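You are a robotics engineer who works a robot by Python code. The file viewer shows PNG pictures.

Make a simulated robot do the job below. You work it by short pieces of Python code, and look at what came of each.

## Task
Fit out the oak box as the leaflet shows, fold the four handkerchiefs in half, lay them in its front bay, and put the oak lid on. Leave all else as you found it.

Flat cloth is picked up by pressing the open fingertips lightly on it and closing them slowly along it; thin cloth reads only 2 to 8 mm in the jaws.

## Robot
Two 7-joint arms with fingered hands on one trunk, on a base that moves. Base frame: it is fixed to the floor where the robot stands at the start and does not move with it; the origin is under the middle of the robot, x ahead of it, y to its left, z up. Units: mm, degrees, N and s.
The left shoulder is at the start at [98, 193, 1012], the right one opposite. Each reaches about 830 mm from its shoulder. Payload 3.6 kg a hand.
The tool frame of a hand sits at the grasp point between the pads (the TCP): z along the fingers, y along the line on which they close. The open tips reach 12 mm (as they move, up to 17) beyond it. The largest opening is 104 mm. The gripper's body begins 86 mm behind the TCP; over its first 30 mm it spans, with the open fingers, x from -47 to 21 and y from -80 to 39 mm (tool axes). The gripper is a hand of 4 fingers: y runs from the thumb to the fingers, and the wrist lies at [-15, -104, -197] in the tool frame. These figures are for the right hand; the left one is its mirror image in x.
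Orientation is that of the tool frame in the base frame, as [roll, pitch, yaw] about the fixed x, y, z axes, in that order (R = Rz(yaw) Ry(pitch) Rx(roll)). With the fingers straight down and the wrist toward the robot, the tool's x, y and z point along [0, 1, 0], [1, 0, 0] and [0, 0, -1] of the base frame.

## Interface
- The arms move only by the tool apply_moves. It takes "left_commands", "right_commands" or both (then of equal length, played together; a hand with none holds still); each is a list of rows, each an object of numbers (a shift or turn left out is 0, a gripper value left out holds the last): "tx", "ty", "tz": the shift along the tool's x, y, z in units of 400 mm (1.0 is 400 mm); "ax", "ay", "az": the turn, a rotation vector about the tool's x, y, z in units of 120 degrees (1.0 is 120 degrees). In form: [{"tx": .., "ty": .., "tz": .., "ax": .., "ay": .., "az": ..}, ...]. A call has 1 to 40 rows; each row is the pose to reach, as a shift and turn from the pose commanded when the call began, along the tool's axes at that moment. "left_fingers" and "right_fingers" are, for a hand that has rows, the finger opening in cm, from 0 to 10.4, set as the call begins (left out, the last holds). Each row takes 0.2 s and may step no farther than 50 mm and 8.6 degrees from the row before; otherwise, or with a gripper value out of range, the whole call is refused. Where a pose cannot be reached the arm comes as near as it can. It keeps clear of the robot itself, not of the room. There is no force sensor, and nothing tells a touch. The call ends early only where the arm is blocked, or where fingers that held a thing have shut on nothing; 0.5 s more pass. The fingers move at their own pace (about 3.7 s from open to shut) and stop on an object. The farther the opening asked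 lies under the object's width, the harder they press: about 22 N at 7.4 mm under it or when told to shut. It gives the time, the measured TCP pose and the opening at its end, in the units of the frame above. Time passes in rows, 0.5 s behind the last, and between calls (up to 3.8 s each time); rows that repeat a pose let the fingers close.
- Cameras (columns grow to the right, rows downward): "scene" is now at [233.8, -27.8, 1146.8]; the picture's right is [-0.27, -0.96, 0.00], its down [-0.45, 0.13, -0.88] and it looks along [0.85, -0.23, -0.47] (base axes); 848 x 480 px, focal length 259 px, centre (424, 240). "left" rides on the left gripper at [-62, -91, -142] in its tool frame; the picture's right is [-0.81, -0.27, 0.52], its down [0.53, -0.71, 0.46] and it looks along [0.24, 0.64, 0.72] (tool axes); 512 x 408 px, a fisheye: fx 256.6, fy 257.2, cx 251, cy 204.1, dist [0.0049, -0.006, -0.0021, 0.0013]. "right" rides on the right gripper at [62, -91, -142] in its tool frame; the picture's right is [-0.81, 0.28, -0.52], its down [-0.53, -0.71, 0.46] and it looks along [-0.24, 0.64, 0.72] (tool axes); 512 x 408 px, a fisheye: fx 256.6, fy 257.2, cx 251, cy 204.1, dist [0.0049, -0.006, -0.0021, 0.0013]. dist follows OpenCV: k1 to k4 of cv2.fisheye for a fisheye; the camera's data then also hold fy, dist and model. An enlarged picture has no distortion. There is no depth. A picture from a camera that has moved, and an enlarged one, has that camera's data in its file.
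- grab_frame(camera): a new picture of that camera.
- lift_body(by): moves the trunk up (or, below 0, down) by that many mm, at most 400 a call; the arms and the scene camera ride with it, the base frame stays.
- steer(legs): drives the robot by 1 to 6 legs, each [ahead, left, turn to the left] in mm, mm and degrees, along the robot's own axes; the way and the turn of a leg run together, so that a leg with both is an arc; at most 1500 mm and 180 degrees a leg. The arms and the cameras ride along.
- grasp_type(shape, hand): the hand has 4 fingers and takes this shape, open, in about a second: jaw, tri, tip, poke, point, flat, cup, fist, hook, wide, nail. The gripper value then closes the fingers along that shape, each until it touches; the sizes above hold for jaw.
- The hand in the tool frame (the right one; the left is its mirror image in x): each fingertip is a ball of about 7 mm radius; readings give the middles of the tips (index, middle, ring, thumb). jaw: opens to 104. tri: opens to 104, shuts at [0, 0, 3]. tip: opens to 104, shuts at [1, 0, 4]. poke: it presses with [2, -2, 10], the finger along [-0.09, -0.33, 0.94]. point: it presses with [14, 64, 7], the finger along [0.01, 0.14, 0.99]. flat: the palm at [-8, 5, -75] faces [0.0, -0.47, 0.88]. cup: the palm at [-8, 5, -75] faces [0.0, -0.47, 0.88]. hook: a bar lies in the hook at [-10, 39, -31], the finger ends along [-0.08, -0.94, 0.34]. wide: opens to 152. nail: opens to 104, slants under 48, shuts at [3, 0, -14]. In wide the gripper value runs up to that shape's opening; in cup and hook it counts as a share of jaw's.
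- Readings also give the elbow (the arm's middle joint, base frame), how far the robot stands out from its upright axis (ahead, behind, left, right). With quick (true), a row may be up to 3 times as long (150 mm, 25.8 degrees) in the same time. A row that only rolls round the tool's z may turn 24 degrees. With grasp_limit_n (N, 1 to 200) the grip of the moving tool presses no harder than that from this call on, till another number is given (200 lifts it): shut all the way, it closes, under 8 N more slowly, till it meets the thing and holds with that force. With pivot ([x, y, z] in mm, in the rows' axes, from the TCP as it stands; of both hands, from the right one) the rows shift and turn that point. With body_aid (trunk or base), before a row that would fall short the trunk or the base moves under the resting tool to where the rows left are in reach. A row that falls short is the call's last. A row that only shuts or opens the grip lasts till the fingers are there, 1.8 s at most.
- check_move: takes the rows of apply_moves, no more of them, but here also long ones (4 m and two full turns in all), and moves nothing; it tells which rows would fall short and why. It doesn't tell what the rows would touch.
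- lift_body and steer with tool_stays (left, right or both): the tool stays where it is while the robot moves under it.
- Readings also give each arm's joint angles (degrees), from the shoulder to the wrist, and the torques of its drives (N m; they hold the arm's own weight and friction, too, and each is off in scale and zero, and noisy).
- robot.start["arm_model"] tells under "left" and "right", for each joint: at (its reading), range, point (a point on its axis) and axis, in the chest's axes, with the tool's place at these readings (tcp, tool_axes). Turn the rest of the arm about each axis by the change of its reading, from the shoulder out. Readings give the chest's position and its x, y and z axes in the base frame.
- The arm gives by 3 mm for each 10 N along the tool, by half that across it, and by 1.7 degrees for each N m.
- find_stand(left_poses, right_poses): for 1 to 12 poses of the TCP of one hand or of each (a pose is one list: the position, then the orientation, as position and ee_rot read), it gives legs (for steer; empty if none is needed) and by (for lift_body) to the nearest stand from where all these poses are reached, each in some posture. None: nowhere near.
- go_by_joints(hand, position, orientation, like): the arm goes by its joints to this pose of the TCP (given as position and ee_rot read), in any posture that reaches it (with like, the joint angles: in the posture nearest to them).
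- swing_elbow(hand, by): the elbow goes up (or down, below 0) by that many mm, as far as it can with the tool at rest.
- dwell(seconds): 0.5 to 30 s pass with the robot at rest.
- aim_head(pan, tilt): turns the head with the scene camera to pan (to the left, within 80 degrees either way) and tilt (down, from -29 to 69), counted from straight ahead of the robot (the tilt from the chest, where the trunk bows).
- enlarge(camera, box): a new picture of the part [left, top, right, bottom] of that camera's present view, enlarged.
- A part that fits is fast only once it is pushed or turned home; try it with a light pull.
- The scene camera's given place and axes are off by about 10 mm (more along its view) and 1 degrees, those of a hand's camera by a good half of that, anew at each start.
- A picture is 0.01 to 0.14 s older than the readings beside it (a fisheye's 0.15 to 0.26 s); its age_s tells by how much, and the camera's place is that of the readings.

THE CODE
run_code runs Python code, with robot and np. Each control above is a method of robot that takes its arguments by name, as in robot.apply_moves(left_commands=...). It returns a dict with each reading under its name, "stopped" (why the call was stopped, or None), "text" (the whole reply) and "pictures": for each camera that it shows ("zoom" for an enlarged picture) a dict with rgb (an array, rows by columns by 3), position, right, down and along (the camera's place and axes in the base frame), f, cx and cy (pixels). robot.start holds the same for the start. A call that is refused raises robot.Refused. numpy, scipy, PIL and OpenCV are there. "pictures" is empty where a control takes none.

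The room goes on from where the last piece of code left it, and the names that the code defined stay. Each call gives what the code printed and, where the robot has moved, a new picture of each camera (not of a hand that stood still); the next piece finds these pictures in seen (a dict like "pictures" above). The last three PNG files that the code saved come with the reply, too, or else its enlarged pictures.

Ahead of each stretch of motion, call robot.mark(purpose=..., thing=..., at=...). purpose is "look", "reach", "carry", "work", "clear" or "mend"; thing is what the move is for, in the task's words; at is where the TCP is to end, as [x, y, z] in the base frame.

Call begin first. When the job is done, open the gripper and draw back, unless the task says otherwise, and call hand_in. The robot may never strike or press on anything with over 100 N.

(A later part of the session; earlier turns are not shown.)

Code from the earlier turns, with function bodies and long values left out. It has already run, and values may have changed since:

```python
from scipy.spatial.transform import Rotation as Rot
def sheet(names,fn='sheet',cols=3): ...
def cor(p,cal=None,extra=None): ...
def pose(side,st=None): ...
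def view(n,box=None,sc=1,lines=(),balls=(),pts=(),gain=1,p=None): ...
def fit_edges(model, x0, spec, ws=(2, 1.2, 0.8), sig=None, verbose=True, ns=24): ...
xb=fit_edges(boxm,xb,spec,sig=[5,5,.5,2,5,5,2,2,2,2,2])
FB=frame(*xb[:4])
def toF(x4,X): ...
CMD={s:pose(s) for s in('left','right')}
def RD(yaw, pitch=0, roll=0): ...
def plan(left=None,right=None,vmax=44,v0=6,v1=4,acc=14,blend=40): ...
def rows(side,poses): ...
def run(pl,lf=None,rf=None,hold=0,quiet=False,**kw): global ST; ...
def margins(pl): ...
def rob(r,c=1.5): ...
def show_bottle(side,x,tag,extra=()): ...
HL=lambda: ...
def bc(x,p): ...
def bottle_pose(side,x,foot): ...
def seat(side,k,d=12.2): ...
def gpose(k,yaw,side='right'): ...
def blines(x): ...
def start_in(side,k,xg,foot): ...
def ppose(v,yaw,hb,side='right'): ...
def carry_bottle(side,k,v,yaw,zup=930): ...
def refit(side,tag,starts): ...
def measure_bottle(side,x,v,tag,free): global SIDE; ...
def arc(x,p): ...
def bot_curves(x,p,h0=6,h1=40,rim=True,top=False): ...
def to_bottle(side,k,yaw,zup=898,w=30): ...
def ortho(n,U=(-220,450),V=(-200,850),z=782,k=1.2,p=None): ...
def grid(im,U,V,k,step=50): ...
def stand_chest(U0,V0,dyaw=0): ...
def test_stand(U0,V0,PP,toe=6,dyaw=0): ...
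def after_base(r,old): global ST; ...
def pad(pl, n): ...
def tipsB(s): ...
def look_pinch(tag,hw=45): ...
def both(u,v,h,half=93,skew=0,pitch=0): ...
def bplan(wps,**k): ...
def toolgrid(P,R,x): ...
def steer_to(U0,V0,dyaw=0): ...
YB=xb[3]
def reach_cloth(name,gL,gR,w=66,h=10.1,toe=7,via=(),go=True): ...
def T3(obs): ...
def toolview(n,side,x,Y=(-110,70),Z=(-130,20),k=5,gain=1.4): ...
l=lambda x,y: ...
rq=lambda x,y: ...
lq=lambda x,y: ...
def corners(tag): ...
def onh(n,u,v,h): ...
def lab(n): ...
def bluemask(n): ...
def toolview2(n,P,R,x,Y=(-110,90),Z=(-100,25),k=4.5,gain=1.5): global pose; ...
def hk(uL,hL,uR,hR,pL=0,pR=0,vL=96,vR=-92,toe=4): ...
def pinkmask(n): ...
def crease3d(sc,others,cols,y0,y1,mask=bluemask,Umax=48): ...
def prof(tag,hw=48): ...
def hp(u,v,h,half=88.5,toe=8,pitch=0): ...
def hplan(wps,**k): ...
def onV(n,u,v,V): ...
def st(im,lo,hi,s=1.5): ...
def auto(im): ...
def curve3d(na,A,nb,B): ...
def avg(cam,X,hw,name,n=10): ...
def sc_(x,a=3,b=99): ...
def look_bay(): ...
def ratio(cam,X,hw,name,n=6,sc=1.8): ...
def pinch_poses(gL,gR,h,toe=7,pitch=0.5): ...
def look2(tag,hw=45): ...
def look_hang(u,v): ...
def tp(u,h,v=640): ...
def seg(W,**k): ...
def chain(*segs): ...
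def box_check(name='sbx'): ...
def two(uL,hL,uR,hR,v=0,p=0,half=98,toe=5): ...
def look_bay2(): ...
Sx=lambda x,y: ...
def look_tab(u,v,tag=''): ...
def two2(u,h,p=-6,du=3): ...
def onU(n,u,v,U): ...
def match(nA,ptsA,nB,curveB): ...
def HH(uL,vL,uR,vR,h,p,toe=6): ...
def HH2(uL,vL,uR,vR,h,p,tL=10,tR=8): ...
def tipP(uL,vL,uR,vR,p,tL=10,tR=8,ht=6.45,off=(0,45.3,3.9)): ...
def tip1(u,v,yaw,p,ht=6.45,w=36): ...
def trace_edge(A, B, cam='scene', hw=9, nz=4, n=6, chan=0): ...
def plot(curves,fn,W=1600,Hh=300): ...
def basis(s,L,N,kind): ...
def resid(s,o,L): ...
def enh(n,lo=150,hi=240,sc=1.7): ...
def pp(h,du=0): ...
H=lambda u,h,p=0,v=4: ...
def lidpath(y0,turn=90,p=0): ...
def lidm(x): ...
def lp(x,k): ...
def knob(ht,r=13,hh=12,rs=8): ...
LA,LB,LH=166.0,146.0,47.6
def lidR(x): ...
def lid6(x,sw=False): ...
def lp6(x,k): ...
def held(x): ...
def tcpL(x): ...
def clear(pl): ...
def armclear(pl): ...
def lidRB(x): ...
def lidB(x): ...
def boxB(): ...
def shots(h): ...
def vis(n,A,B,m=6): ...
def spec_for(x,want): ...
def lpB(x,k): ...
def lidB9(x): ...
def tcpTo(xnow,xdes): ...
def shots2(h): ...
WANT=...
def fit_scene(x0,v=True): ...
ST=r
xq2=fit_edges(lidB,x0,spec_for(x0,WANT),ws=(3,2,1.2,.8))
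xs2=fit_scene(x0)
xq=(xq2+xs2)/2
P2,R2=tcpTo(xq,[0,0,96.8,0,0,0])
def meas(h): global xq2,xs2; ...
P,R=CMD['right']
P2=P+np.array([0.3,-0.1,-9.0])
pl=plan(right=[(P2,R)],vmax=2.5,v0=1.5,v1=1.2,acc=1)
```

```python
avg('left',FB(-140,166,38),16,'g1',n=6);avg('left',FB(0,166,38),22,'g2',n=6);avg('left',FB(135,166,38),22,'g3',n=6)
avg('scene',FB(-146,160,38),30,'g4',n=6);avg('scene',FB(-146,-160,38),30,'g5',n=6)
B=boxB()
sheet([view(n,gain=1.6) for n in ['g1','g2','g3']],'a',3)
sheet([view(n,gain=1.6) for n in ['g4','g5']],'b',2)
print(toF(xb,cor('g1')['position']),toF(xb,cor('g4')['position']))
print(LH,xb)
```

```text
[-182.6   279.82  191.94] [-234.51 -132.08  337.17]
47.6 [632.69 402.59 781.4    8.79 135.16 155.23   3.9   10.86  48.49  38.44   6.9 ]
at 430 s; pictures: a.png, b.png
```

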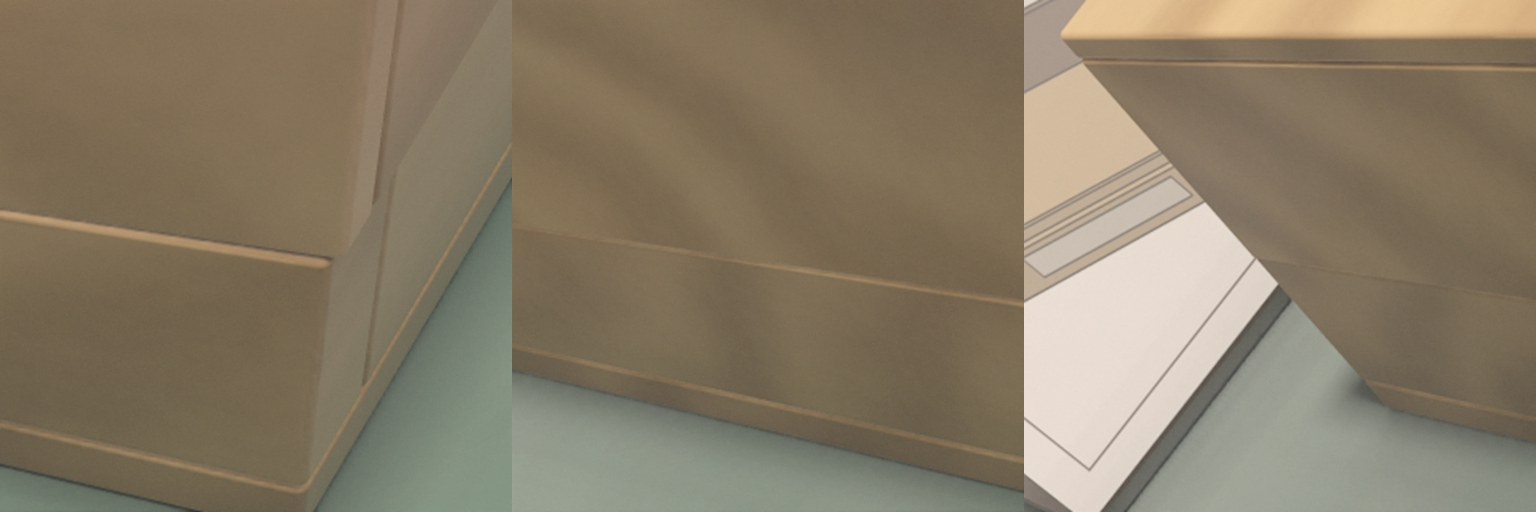

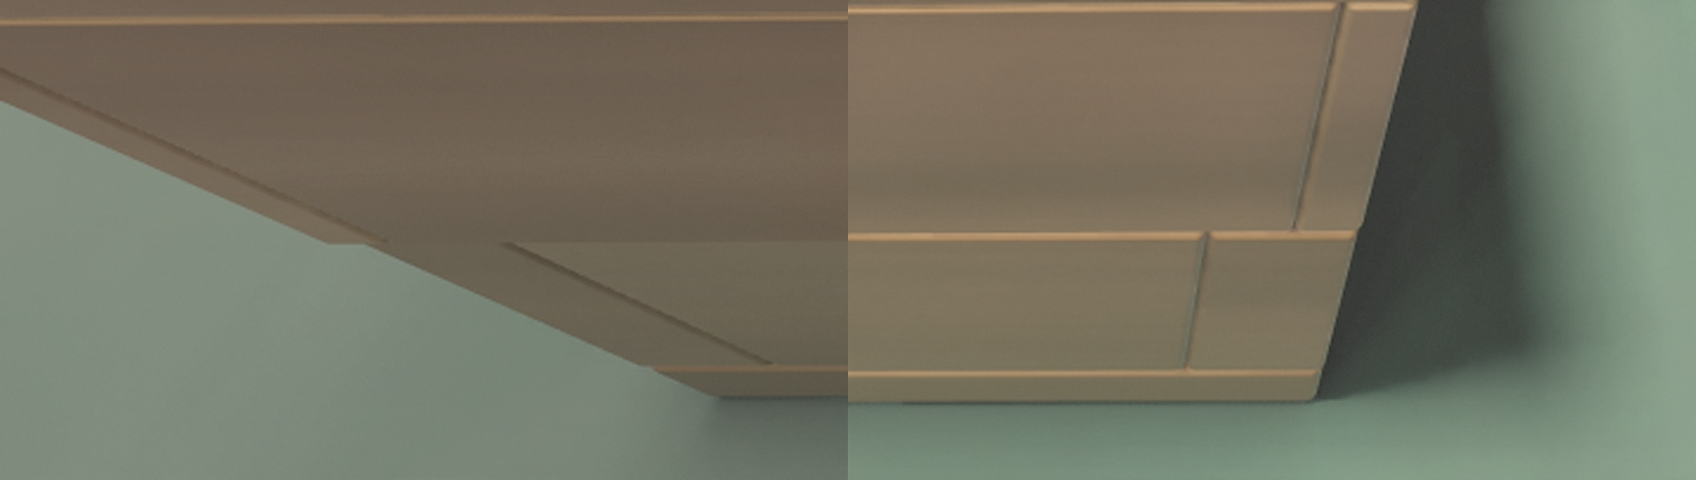

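```python
P,R=CMD['right'];P2=P+np.array([0,0,-7.0])
pl=plan(right=[(P2,R)],vmax=3,v0=2,v1=1.5,acc=1.5);print(len(pl['right']))
robot.mark(purpose='work',thing='oak lid',at=(pose('right')[0]+[0,0,-1]).tolist())
run(pl,hold=0)
meas(87.0);print(tipsB('right').round(1))
```

```text
3
right t 430.8 pos [629.5 402.  883. ] err [-0.6   0.6  10.14] rot [174.0, 4.5, 161.5] w 11.9 q [124.3, 17.1, -76.8, 112.9, -114.6, 68.3, -146.4]
sF:LbF n19 -0.29/0.01 | sF:LvFL n24 -0.06/0.02 | sF:LtF n24 -0.16/0.02 | sB:LtF n24 -0.02/0.01 | sB:LvFR n24 0.36/0.03 | sC:LtB n23 0.07/0.09 | sC:LtL n23 -0.14/0.05 | sC:LtR n24 0.27/0.12 | lF:LbL n24 -0.16/0.08 | lF:LbF n23 0.21/0.04 | lF:LtL n24 -0.20/0.03 | lB:LbL n11 0.37/0.05 | lB:LtL n24 0.10/0.08 | lB:LvBL n24 -0.30/0.04 | lB:LtB n24 0.16/0.04 | 
[-0.19  0.49 87.21  0.32  0.11 -0.1 ]
sF:LbF n18 -0.20/0.02 | sF:LvFL n24 -0.06/0.05 | sF:LtF n24 0.03/0.01 | sB:LtF n24 -0.02/0.02 | sB:LvFR n24 0.01/0.02 | sC:LtB n24 0.01/0.06 | sC:LtL n23 0.04/0.07 | sC:LtR n24 -0.05/0.12 | 
[-0.12  0.81 86.95  0.32  0.03 -0.15]
[[9.9, 8.9, 2.7], [-8.6, 11.3, 2.0], [-25.2, -5.0, -66.3], [-1.6, -12.3, 2.5]] [8.69, 0.19, 0.88, -0.64, 0.48, 0.83, 0.08]
[[ -7.7  12.5  99.1]
 [  9.7   6.1 101.5]
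 [  9.1 -19.8 168.8]
 [ -7.1 -11.6  98. ]]
at 431 s; pictures: scene, b.png
```

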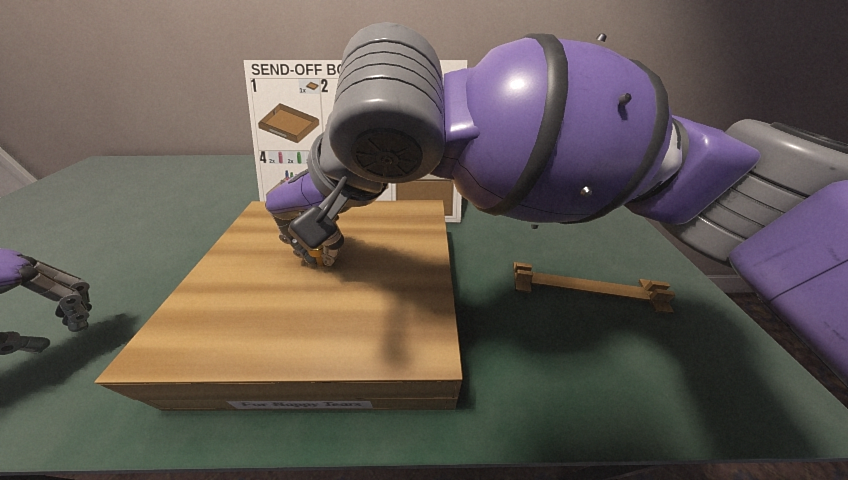

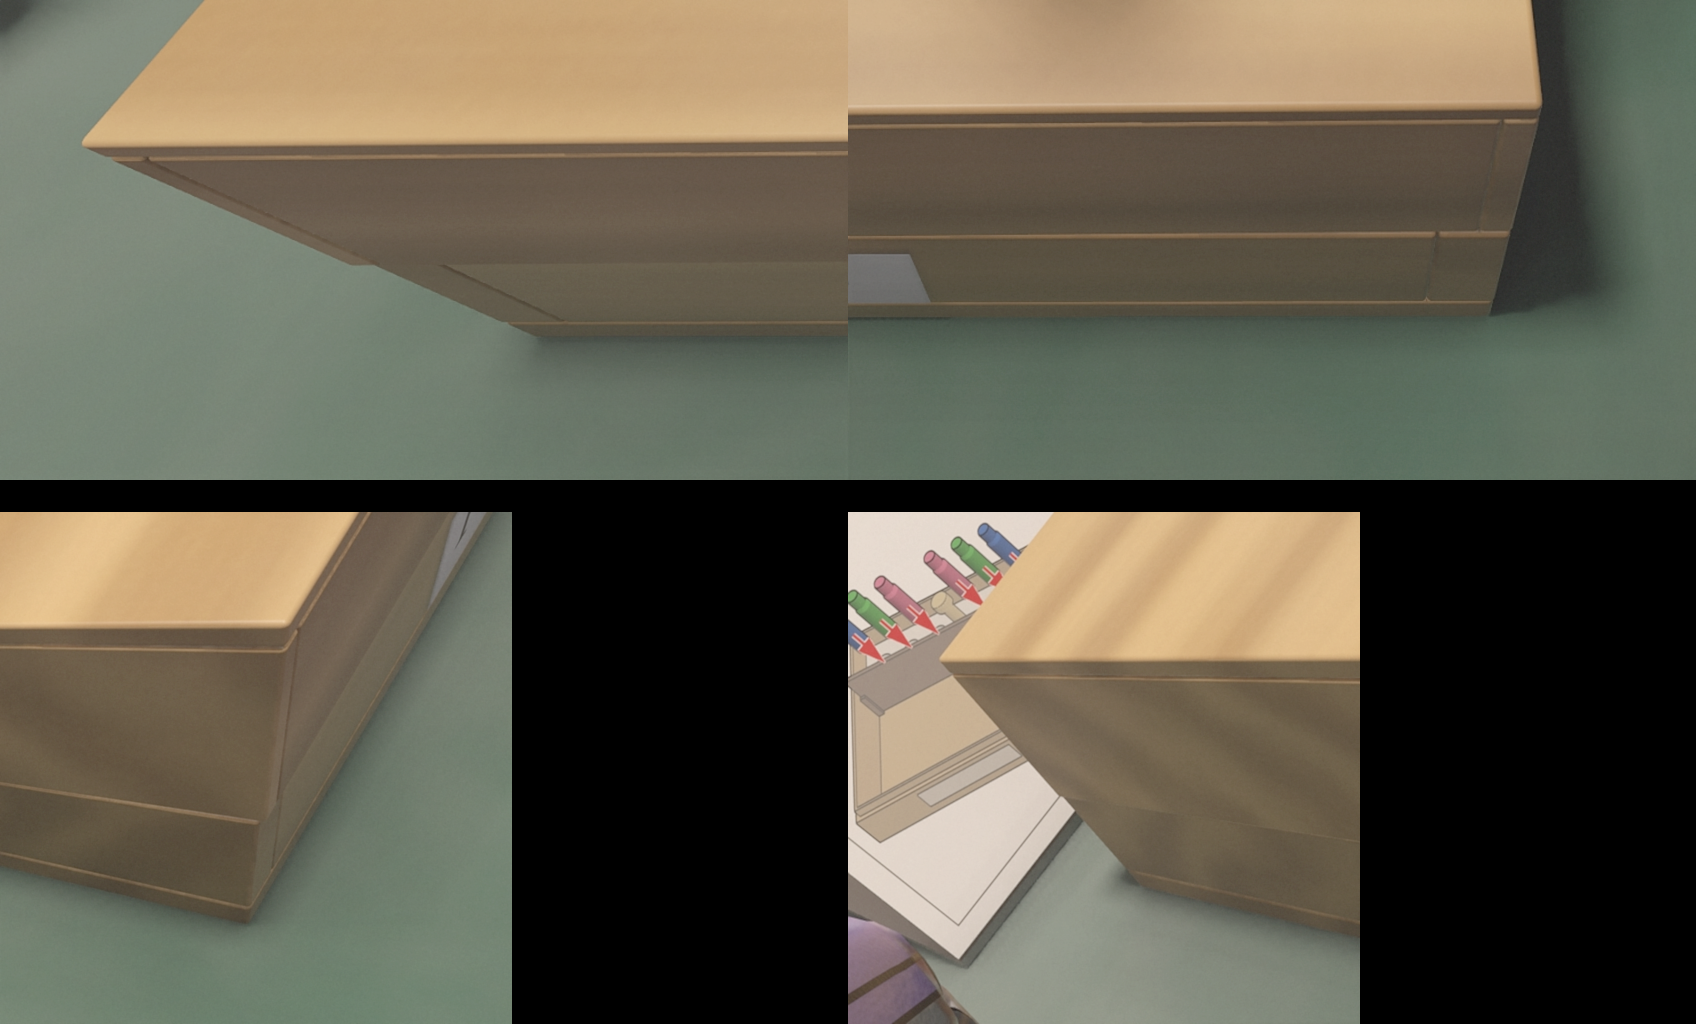

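```python
P,R=CMD['right'];print(toF(xb,P),Rot.from_matrix(R).as_euler('xyz',degrees=True),YB)
PL,RL=CMD['left'];print(toF(xb,PL),Rot.from_matrix(RL).as_euler('xyz',degrees=True))
print(Rot.from_matrix(RD(0,0,0)).as_euler('xyz',degrees=True),Rot.from_matrix(RD(YB+20,0,0)).as_euler('xyz',degrees=True))
rel=[(P+[0,0,d],R) for d in (5,10,11.5,13,15)]
save=dict(CMD);CMD['right']=rel[-1]
pl=plan(right=[(P+[0,0,85],R,30),(FB(-140,-290,215),RD(YB+15,0,0))],left=[(PL+[0,0,20],RL),(FB(-150,330,200),RD(YB-25,0,0))],vmax=40,v0=4,v1=5,acc=10)
CMD.update(save)
plf={'right':rel+pl['right'],'left':[CMD['left']]*5+pl['left']}
print(len(plf['right']));margins(plf)
for p,_ in plf['right']:print(toF(xb,p).round(0),end=' ')
ck=robot.check_move(right_commands=rows('right',plf['right']),left_commands=rows('left',plf['left']));print(ck['text'])
```

```text
[-2.74 -0.78 91.47] [174.59   4.28 161.37] 8.797204813033174
[-85. 295.  60.] [180.    0.   68.8]
[180.   0.  90.] [180.    0.  118.8]
19
right [26, 25, 25, 25, 25, 25, 24, 24, 28, 24, 18, 12, 7, 3, -8, -14, -18, -20, -21] [ 141.   59.  -46.  142.  -74.  106. -109.]
left [22, 22, 22, 22, 22, 22, 22, 21, 20, 20, 19, 19, 18, 17, 17, 17, 16, 16, 16] [154. 111. -74. 110. 111. -98. -19.]
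[-3. -1. 96.] [ -3.  -1. 101.] [ -3.  -1. 103.] [ -3.  -1. 104.] [ -3.  -1. 106.] [ -3.  -1. 115.] [ -3.  -1. 133.] [ -3.  -2. 159.] [-12. -20. 178.] [-28. -54. 184.] [-45. -89. 188.] [ -61. -124.  193.] [ -78. -159.  198.] [ -94. -194.  202.] [-109. -225.  206.] [-121. -250.  210.] [-130. -269.  212.] [-137. -283.  214.] [-140. -290.  215.] right hand would fall short: row 16, 17, 18, 19 (row 16: joint 4 at its end (1 is at the shoulder); short by 29.0 mm and 4.0 degrees; the last pose is in reach with the trunk moved by -50.0 mm; with body_aid the robot looks for a place from which the rows are in reach)
left fingertips at the last pose, as now bent (base frame): [[447.0, 696.0, 978.0], [451.0, 712.0, 978.0], [456.0, 728.0, 982.0], [420.0, 710.0, 979.0]]
right fingertips at the last pose, as now bent (base frame): [[543.0, 106.0, 993.0], [553.0, 90.0, 994.0], [544.0, 69.0, 1062.0], [528.0, 88.0, 994.0]]
at 431 s; pictures: scene
```

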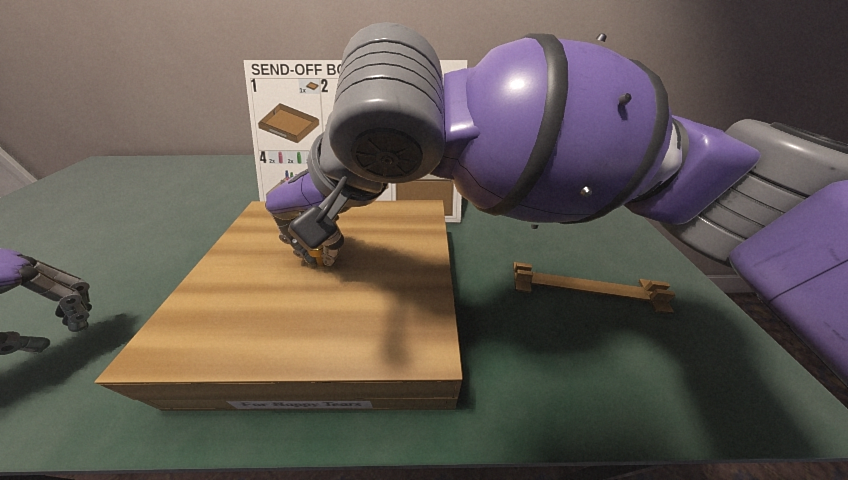

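```python
def mk(endR,yawR):
    save=dict(CMD);CMD['right']=rel[-1]
    pl=plan(right=[(P+[0,0,85],R,30),(FB(*endR),RD(YB+yawR,0,0))],left=[(PL+[0,0,20],RL),(FB(-120,330,170),RD(YB-25,0,0))],vmax=40,v0=4,v1=5,acc=10)
    CMD.update(save)
    return {'right':rel+pl['right'],'left':[CMD['left']]*5+pl['left']}
for e,y in [((-40,-300,185),30),((-20,-300,185),20),((-30,-290,185),45),((-60,-320,180),40)]:
    plf=mk(e,y);print(e,y);margins(plf)
```

```text
(-40, -300, 185) 30
right [26, 25, 25, 25, 25, 25, 25, 24, 25, 28, 23, 19, 16, 13, 11, 10, 10, 10, 10] [ 131.   67.  -59.  134.  -88.   85. -141.]
left [22, 22, 22, 22, 22, 22, 22, 21, 21, 20, 20, 19, 19, 18, 18, 18, 17, 17, 17] [153. 110. -80. 110. 108. -90. -20.]
(-20, -300, 185) 20
right [26, 25, 25, 25, 25, 25, 25, 24, 25, 28, 24, 20, 17, 14, 13, 12, 12, 11, 11] [ 133.   63.  -62.  133.  -94.   89. -131.]
left [22, 22, 22, 22, 22, 22, 22, 21, 21, 20, 20, 19, 19, 18, 18, 18, 17, 17, 17] [153. 110. -80. 110. 108. -90. -20.]
(-30, -290, 185) 45
right [26, 25, 25, 25, 25, 25, 24, 23, 24, 25, 24, 20, 18, 16, 16, 16, 14, 13] [ 128.   65.  -57.  128.  -82.   81. -159.]
left [22, 22, 22, 22, 22, 22, 22, 21, 21, 20, 20, 19, 19, 18, 18, 17, 17, 17] [153. 110. -80. 110. 108. -90. -20.]
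(-60, -320, 180) 40
right [26, 25, 25, 25, 25, 25, 24, 24, 24, 27, 22, 17, 14, 11, 10, 9, 9, 9, 9] [ 127.   75.  -56.  135.  -80.   80. -156.]
left [22, 22, 22, 22, 22, 22, 22, 21, 21, 20, 20, 19, 19, 18, 18, 18, 17, 17, 17] [153. 110. -80. 110. 108. -90. -20.]
at 431 s; pictures: none, as the robot has not moved
```

```python
plf=mk((-25,-300,185),25)
ck=robot.check_move(right_commands=rows('right',plf['right']),left_commands=rows('left',plf['left']));print(ck['text'])
if 'fall short' not in ck['text']:
    robot.mark(purpose='clear',thing='oak lid',at=plf['right'][-1][0].tolist())
    run(plf,lf=80,rf=80)
    print(ST['text'][:200])
```

```text
every row is in reach
left fingertips at the last pose, as now bent (base frame): [[477.0, 700.0, 948.0], [480.0, 717.0, 948.0], [486.0, 733.0, 952.0], [449.0, 714.0, 949.0]]
right fingertips at the last pose, as now bent (base frame): [[656.0, 114.0, 963.0], [668.0, 100.0, 964.0], [664.0, 78.0, 1032.0], [645.0, 94.0, 964.0]]
right t 435.0 pos [653.4 101.7 965.8] err [-0.43 -0.59 -0.6 ] rot [-180.0, -0.2, 124.2] w 80.2 q [131.2, 65.1, -59.9, 132.6, -90.9, 86.4, -136.7]
left t 435.0 pos [464.4 709.5 951.8] err [ 0.73 -0.88  0.4 ] rot [179.7, 0.1, 73.5] w 79.9 q [149.7, 110.7, -78.2, 110.2, 109.3, -89.1, -21.0]
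t: 435.0
left_position: [464.4, 709.5, 951.8]
left_ee_rot: [179.7, 0.1, 73.5]
left_width: 79.9
left_shape: jaw
left_fingertips: [[-5.3, 47.6, 4.6], [11.2, 46.5, 4.4], [27.9, 46.6, 0.5], [0.1, -48.2, 3
at 435 s; pictures: scene, right, left
```

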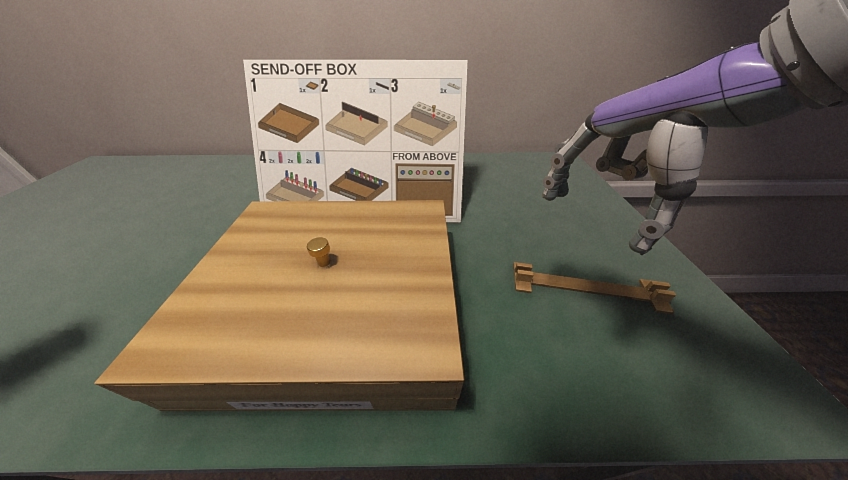

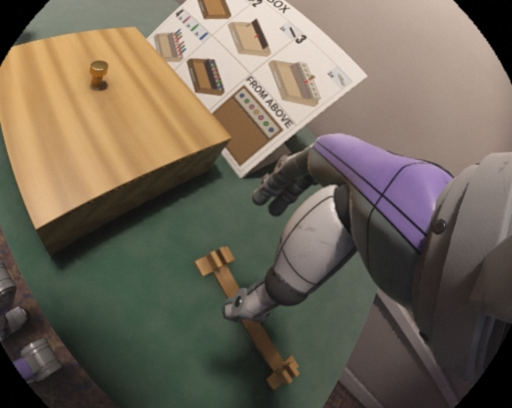

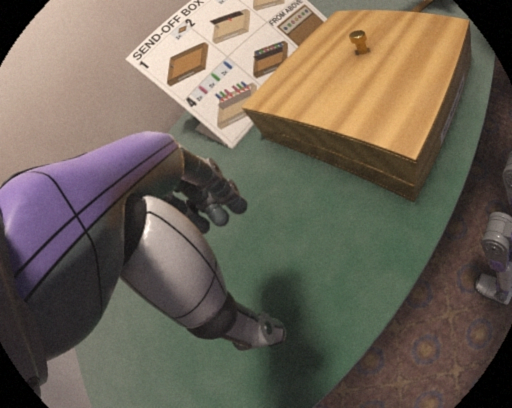

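```python
avg('scene',FB(-146,150,47),62,'sF',n=4);avg('scene',FB(-146,-130,37),62,'sB',n=4);avg('scene',FB(100,0,87),130,'sC',n=2)
xf=fit_scene(np.array([0,0,87,0,0,0.]));print(xf.round(2))
avg('right',FB(-120,-166,40),60,'r1',n=4);avg('right',FB(120,-166,40),60,'r2',n=4)
avg('left',FB(-120,166,40),60,'l1',n=4);avg('left',FB(120,166,40),60,'l2',n=4)
sheet([view(n,gain=1.8) for n in ['r1','r2','l1','l2']],'a',2)
sheet([view(n,gain=1.6) for n in ['sF','sB']],'b',2)
```

```text
sF:LbF n20 -0.20/0.02 | sF:LvFL n24 -0.07/0.05 | sF:LtF n23 0.04/0.02 | sB:LtF n24 -0.02/0.01 | sB:LvFR n24 0.02/0.02 | sC:LtB n24 0.01/0.06 | sC:LtL n23 0.05/0.05 | sC:LtR n24 -0.06/0.03 | 
[-0.54 -0.19 86.9   0.37  0.04 -0.15]
at 435 s; pictures: a.png, b.png
```

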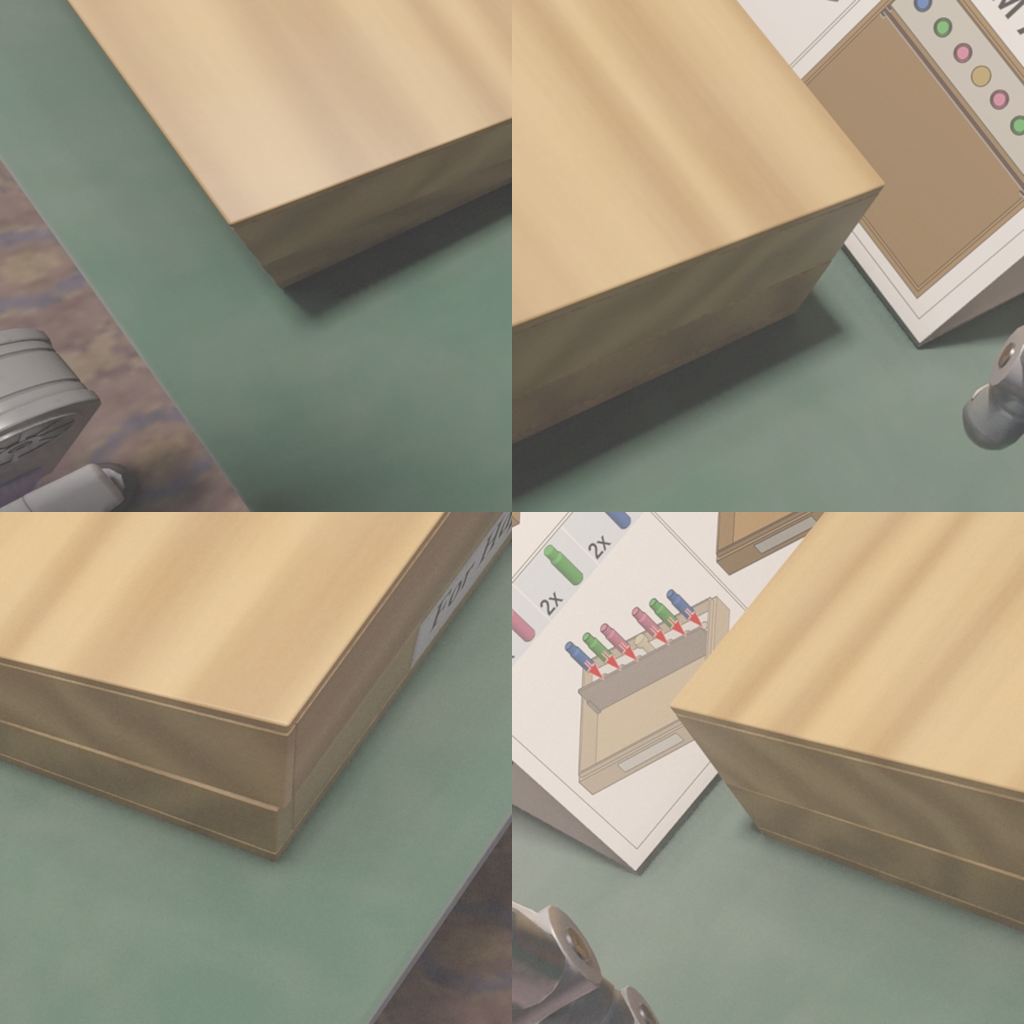

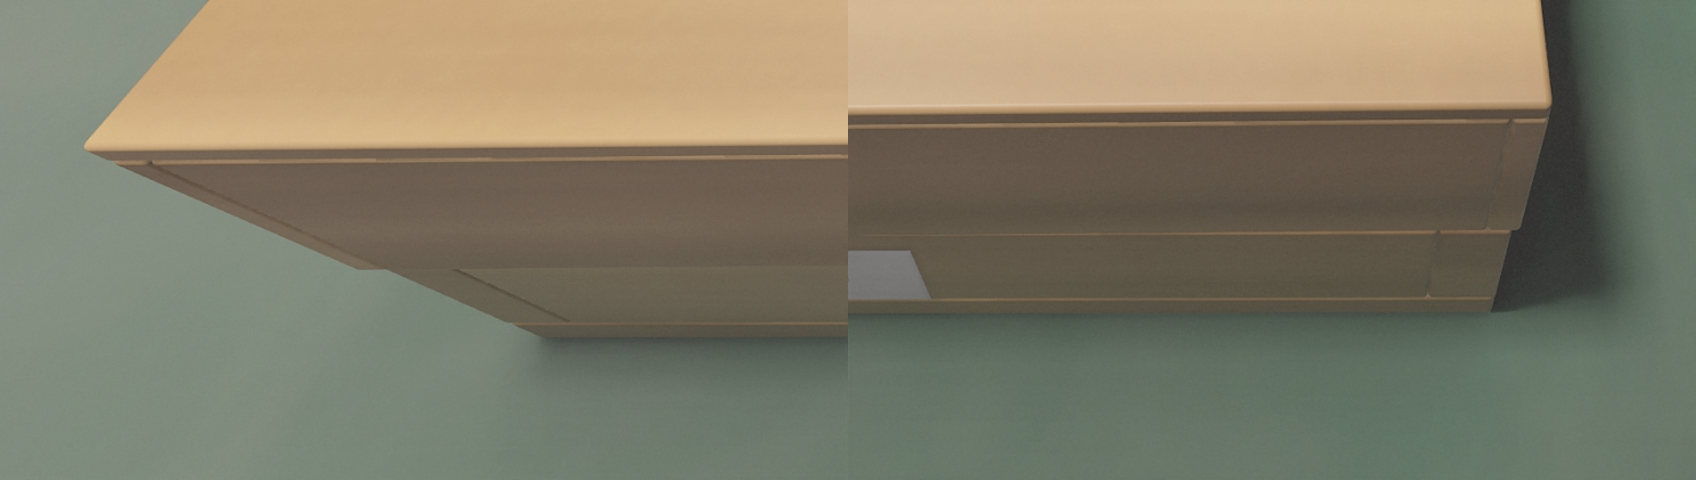

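Request:
hand_in()

```text
Handed in.
```

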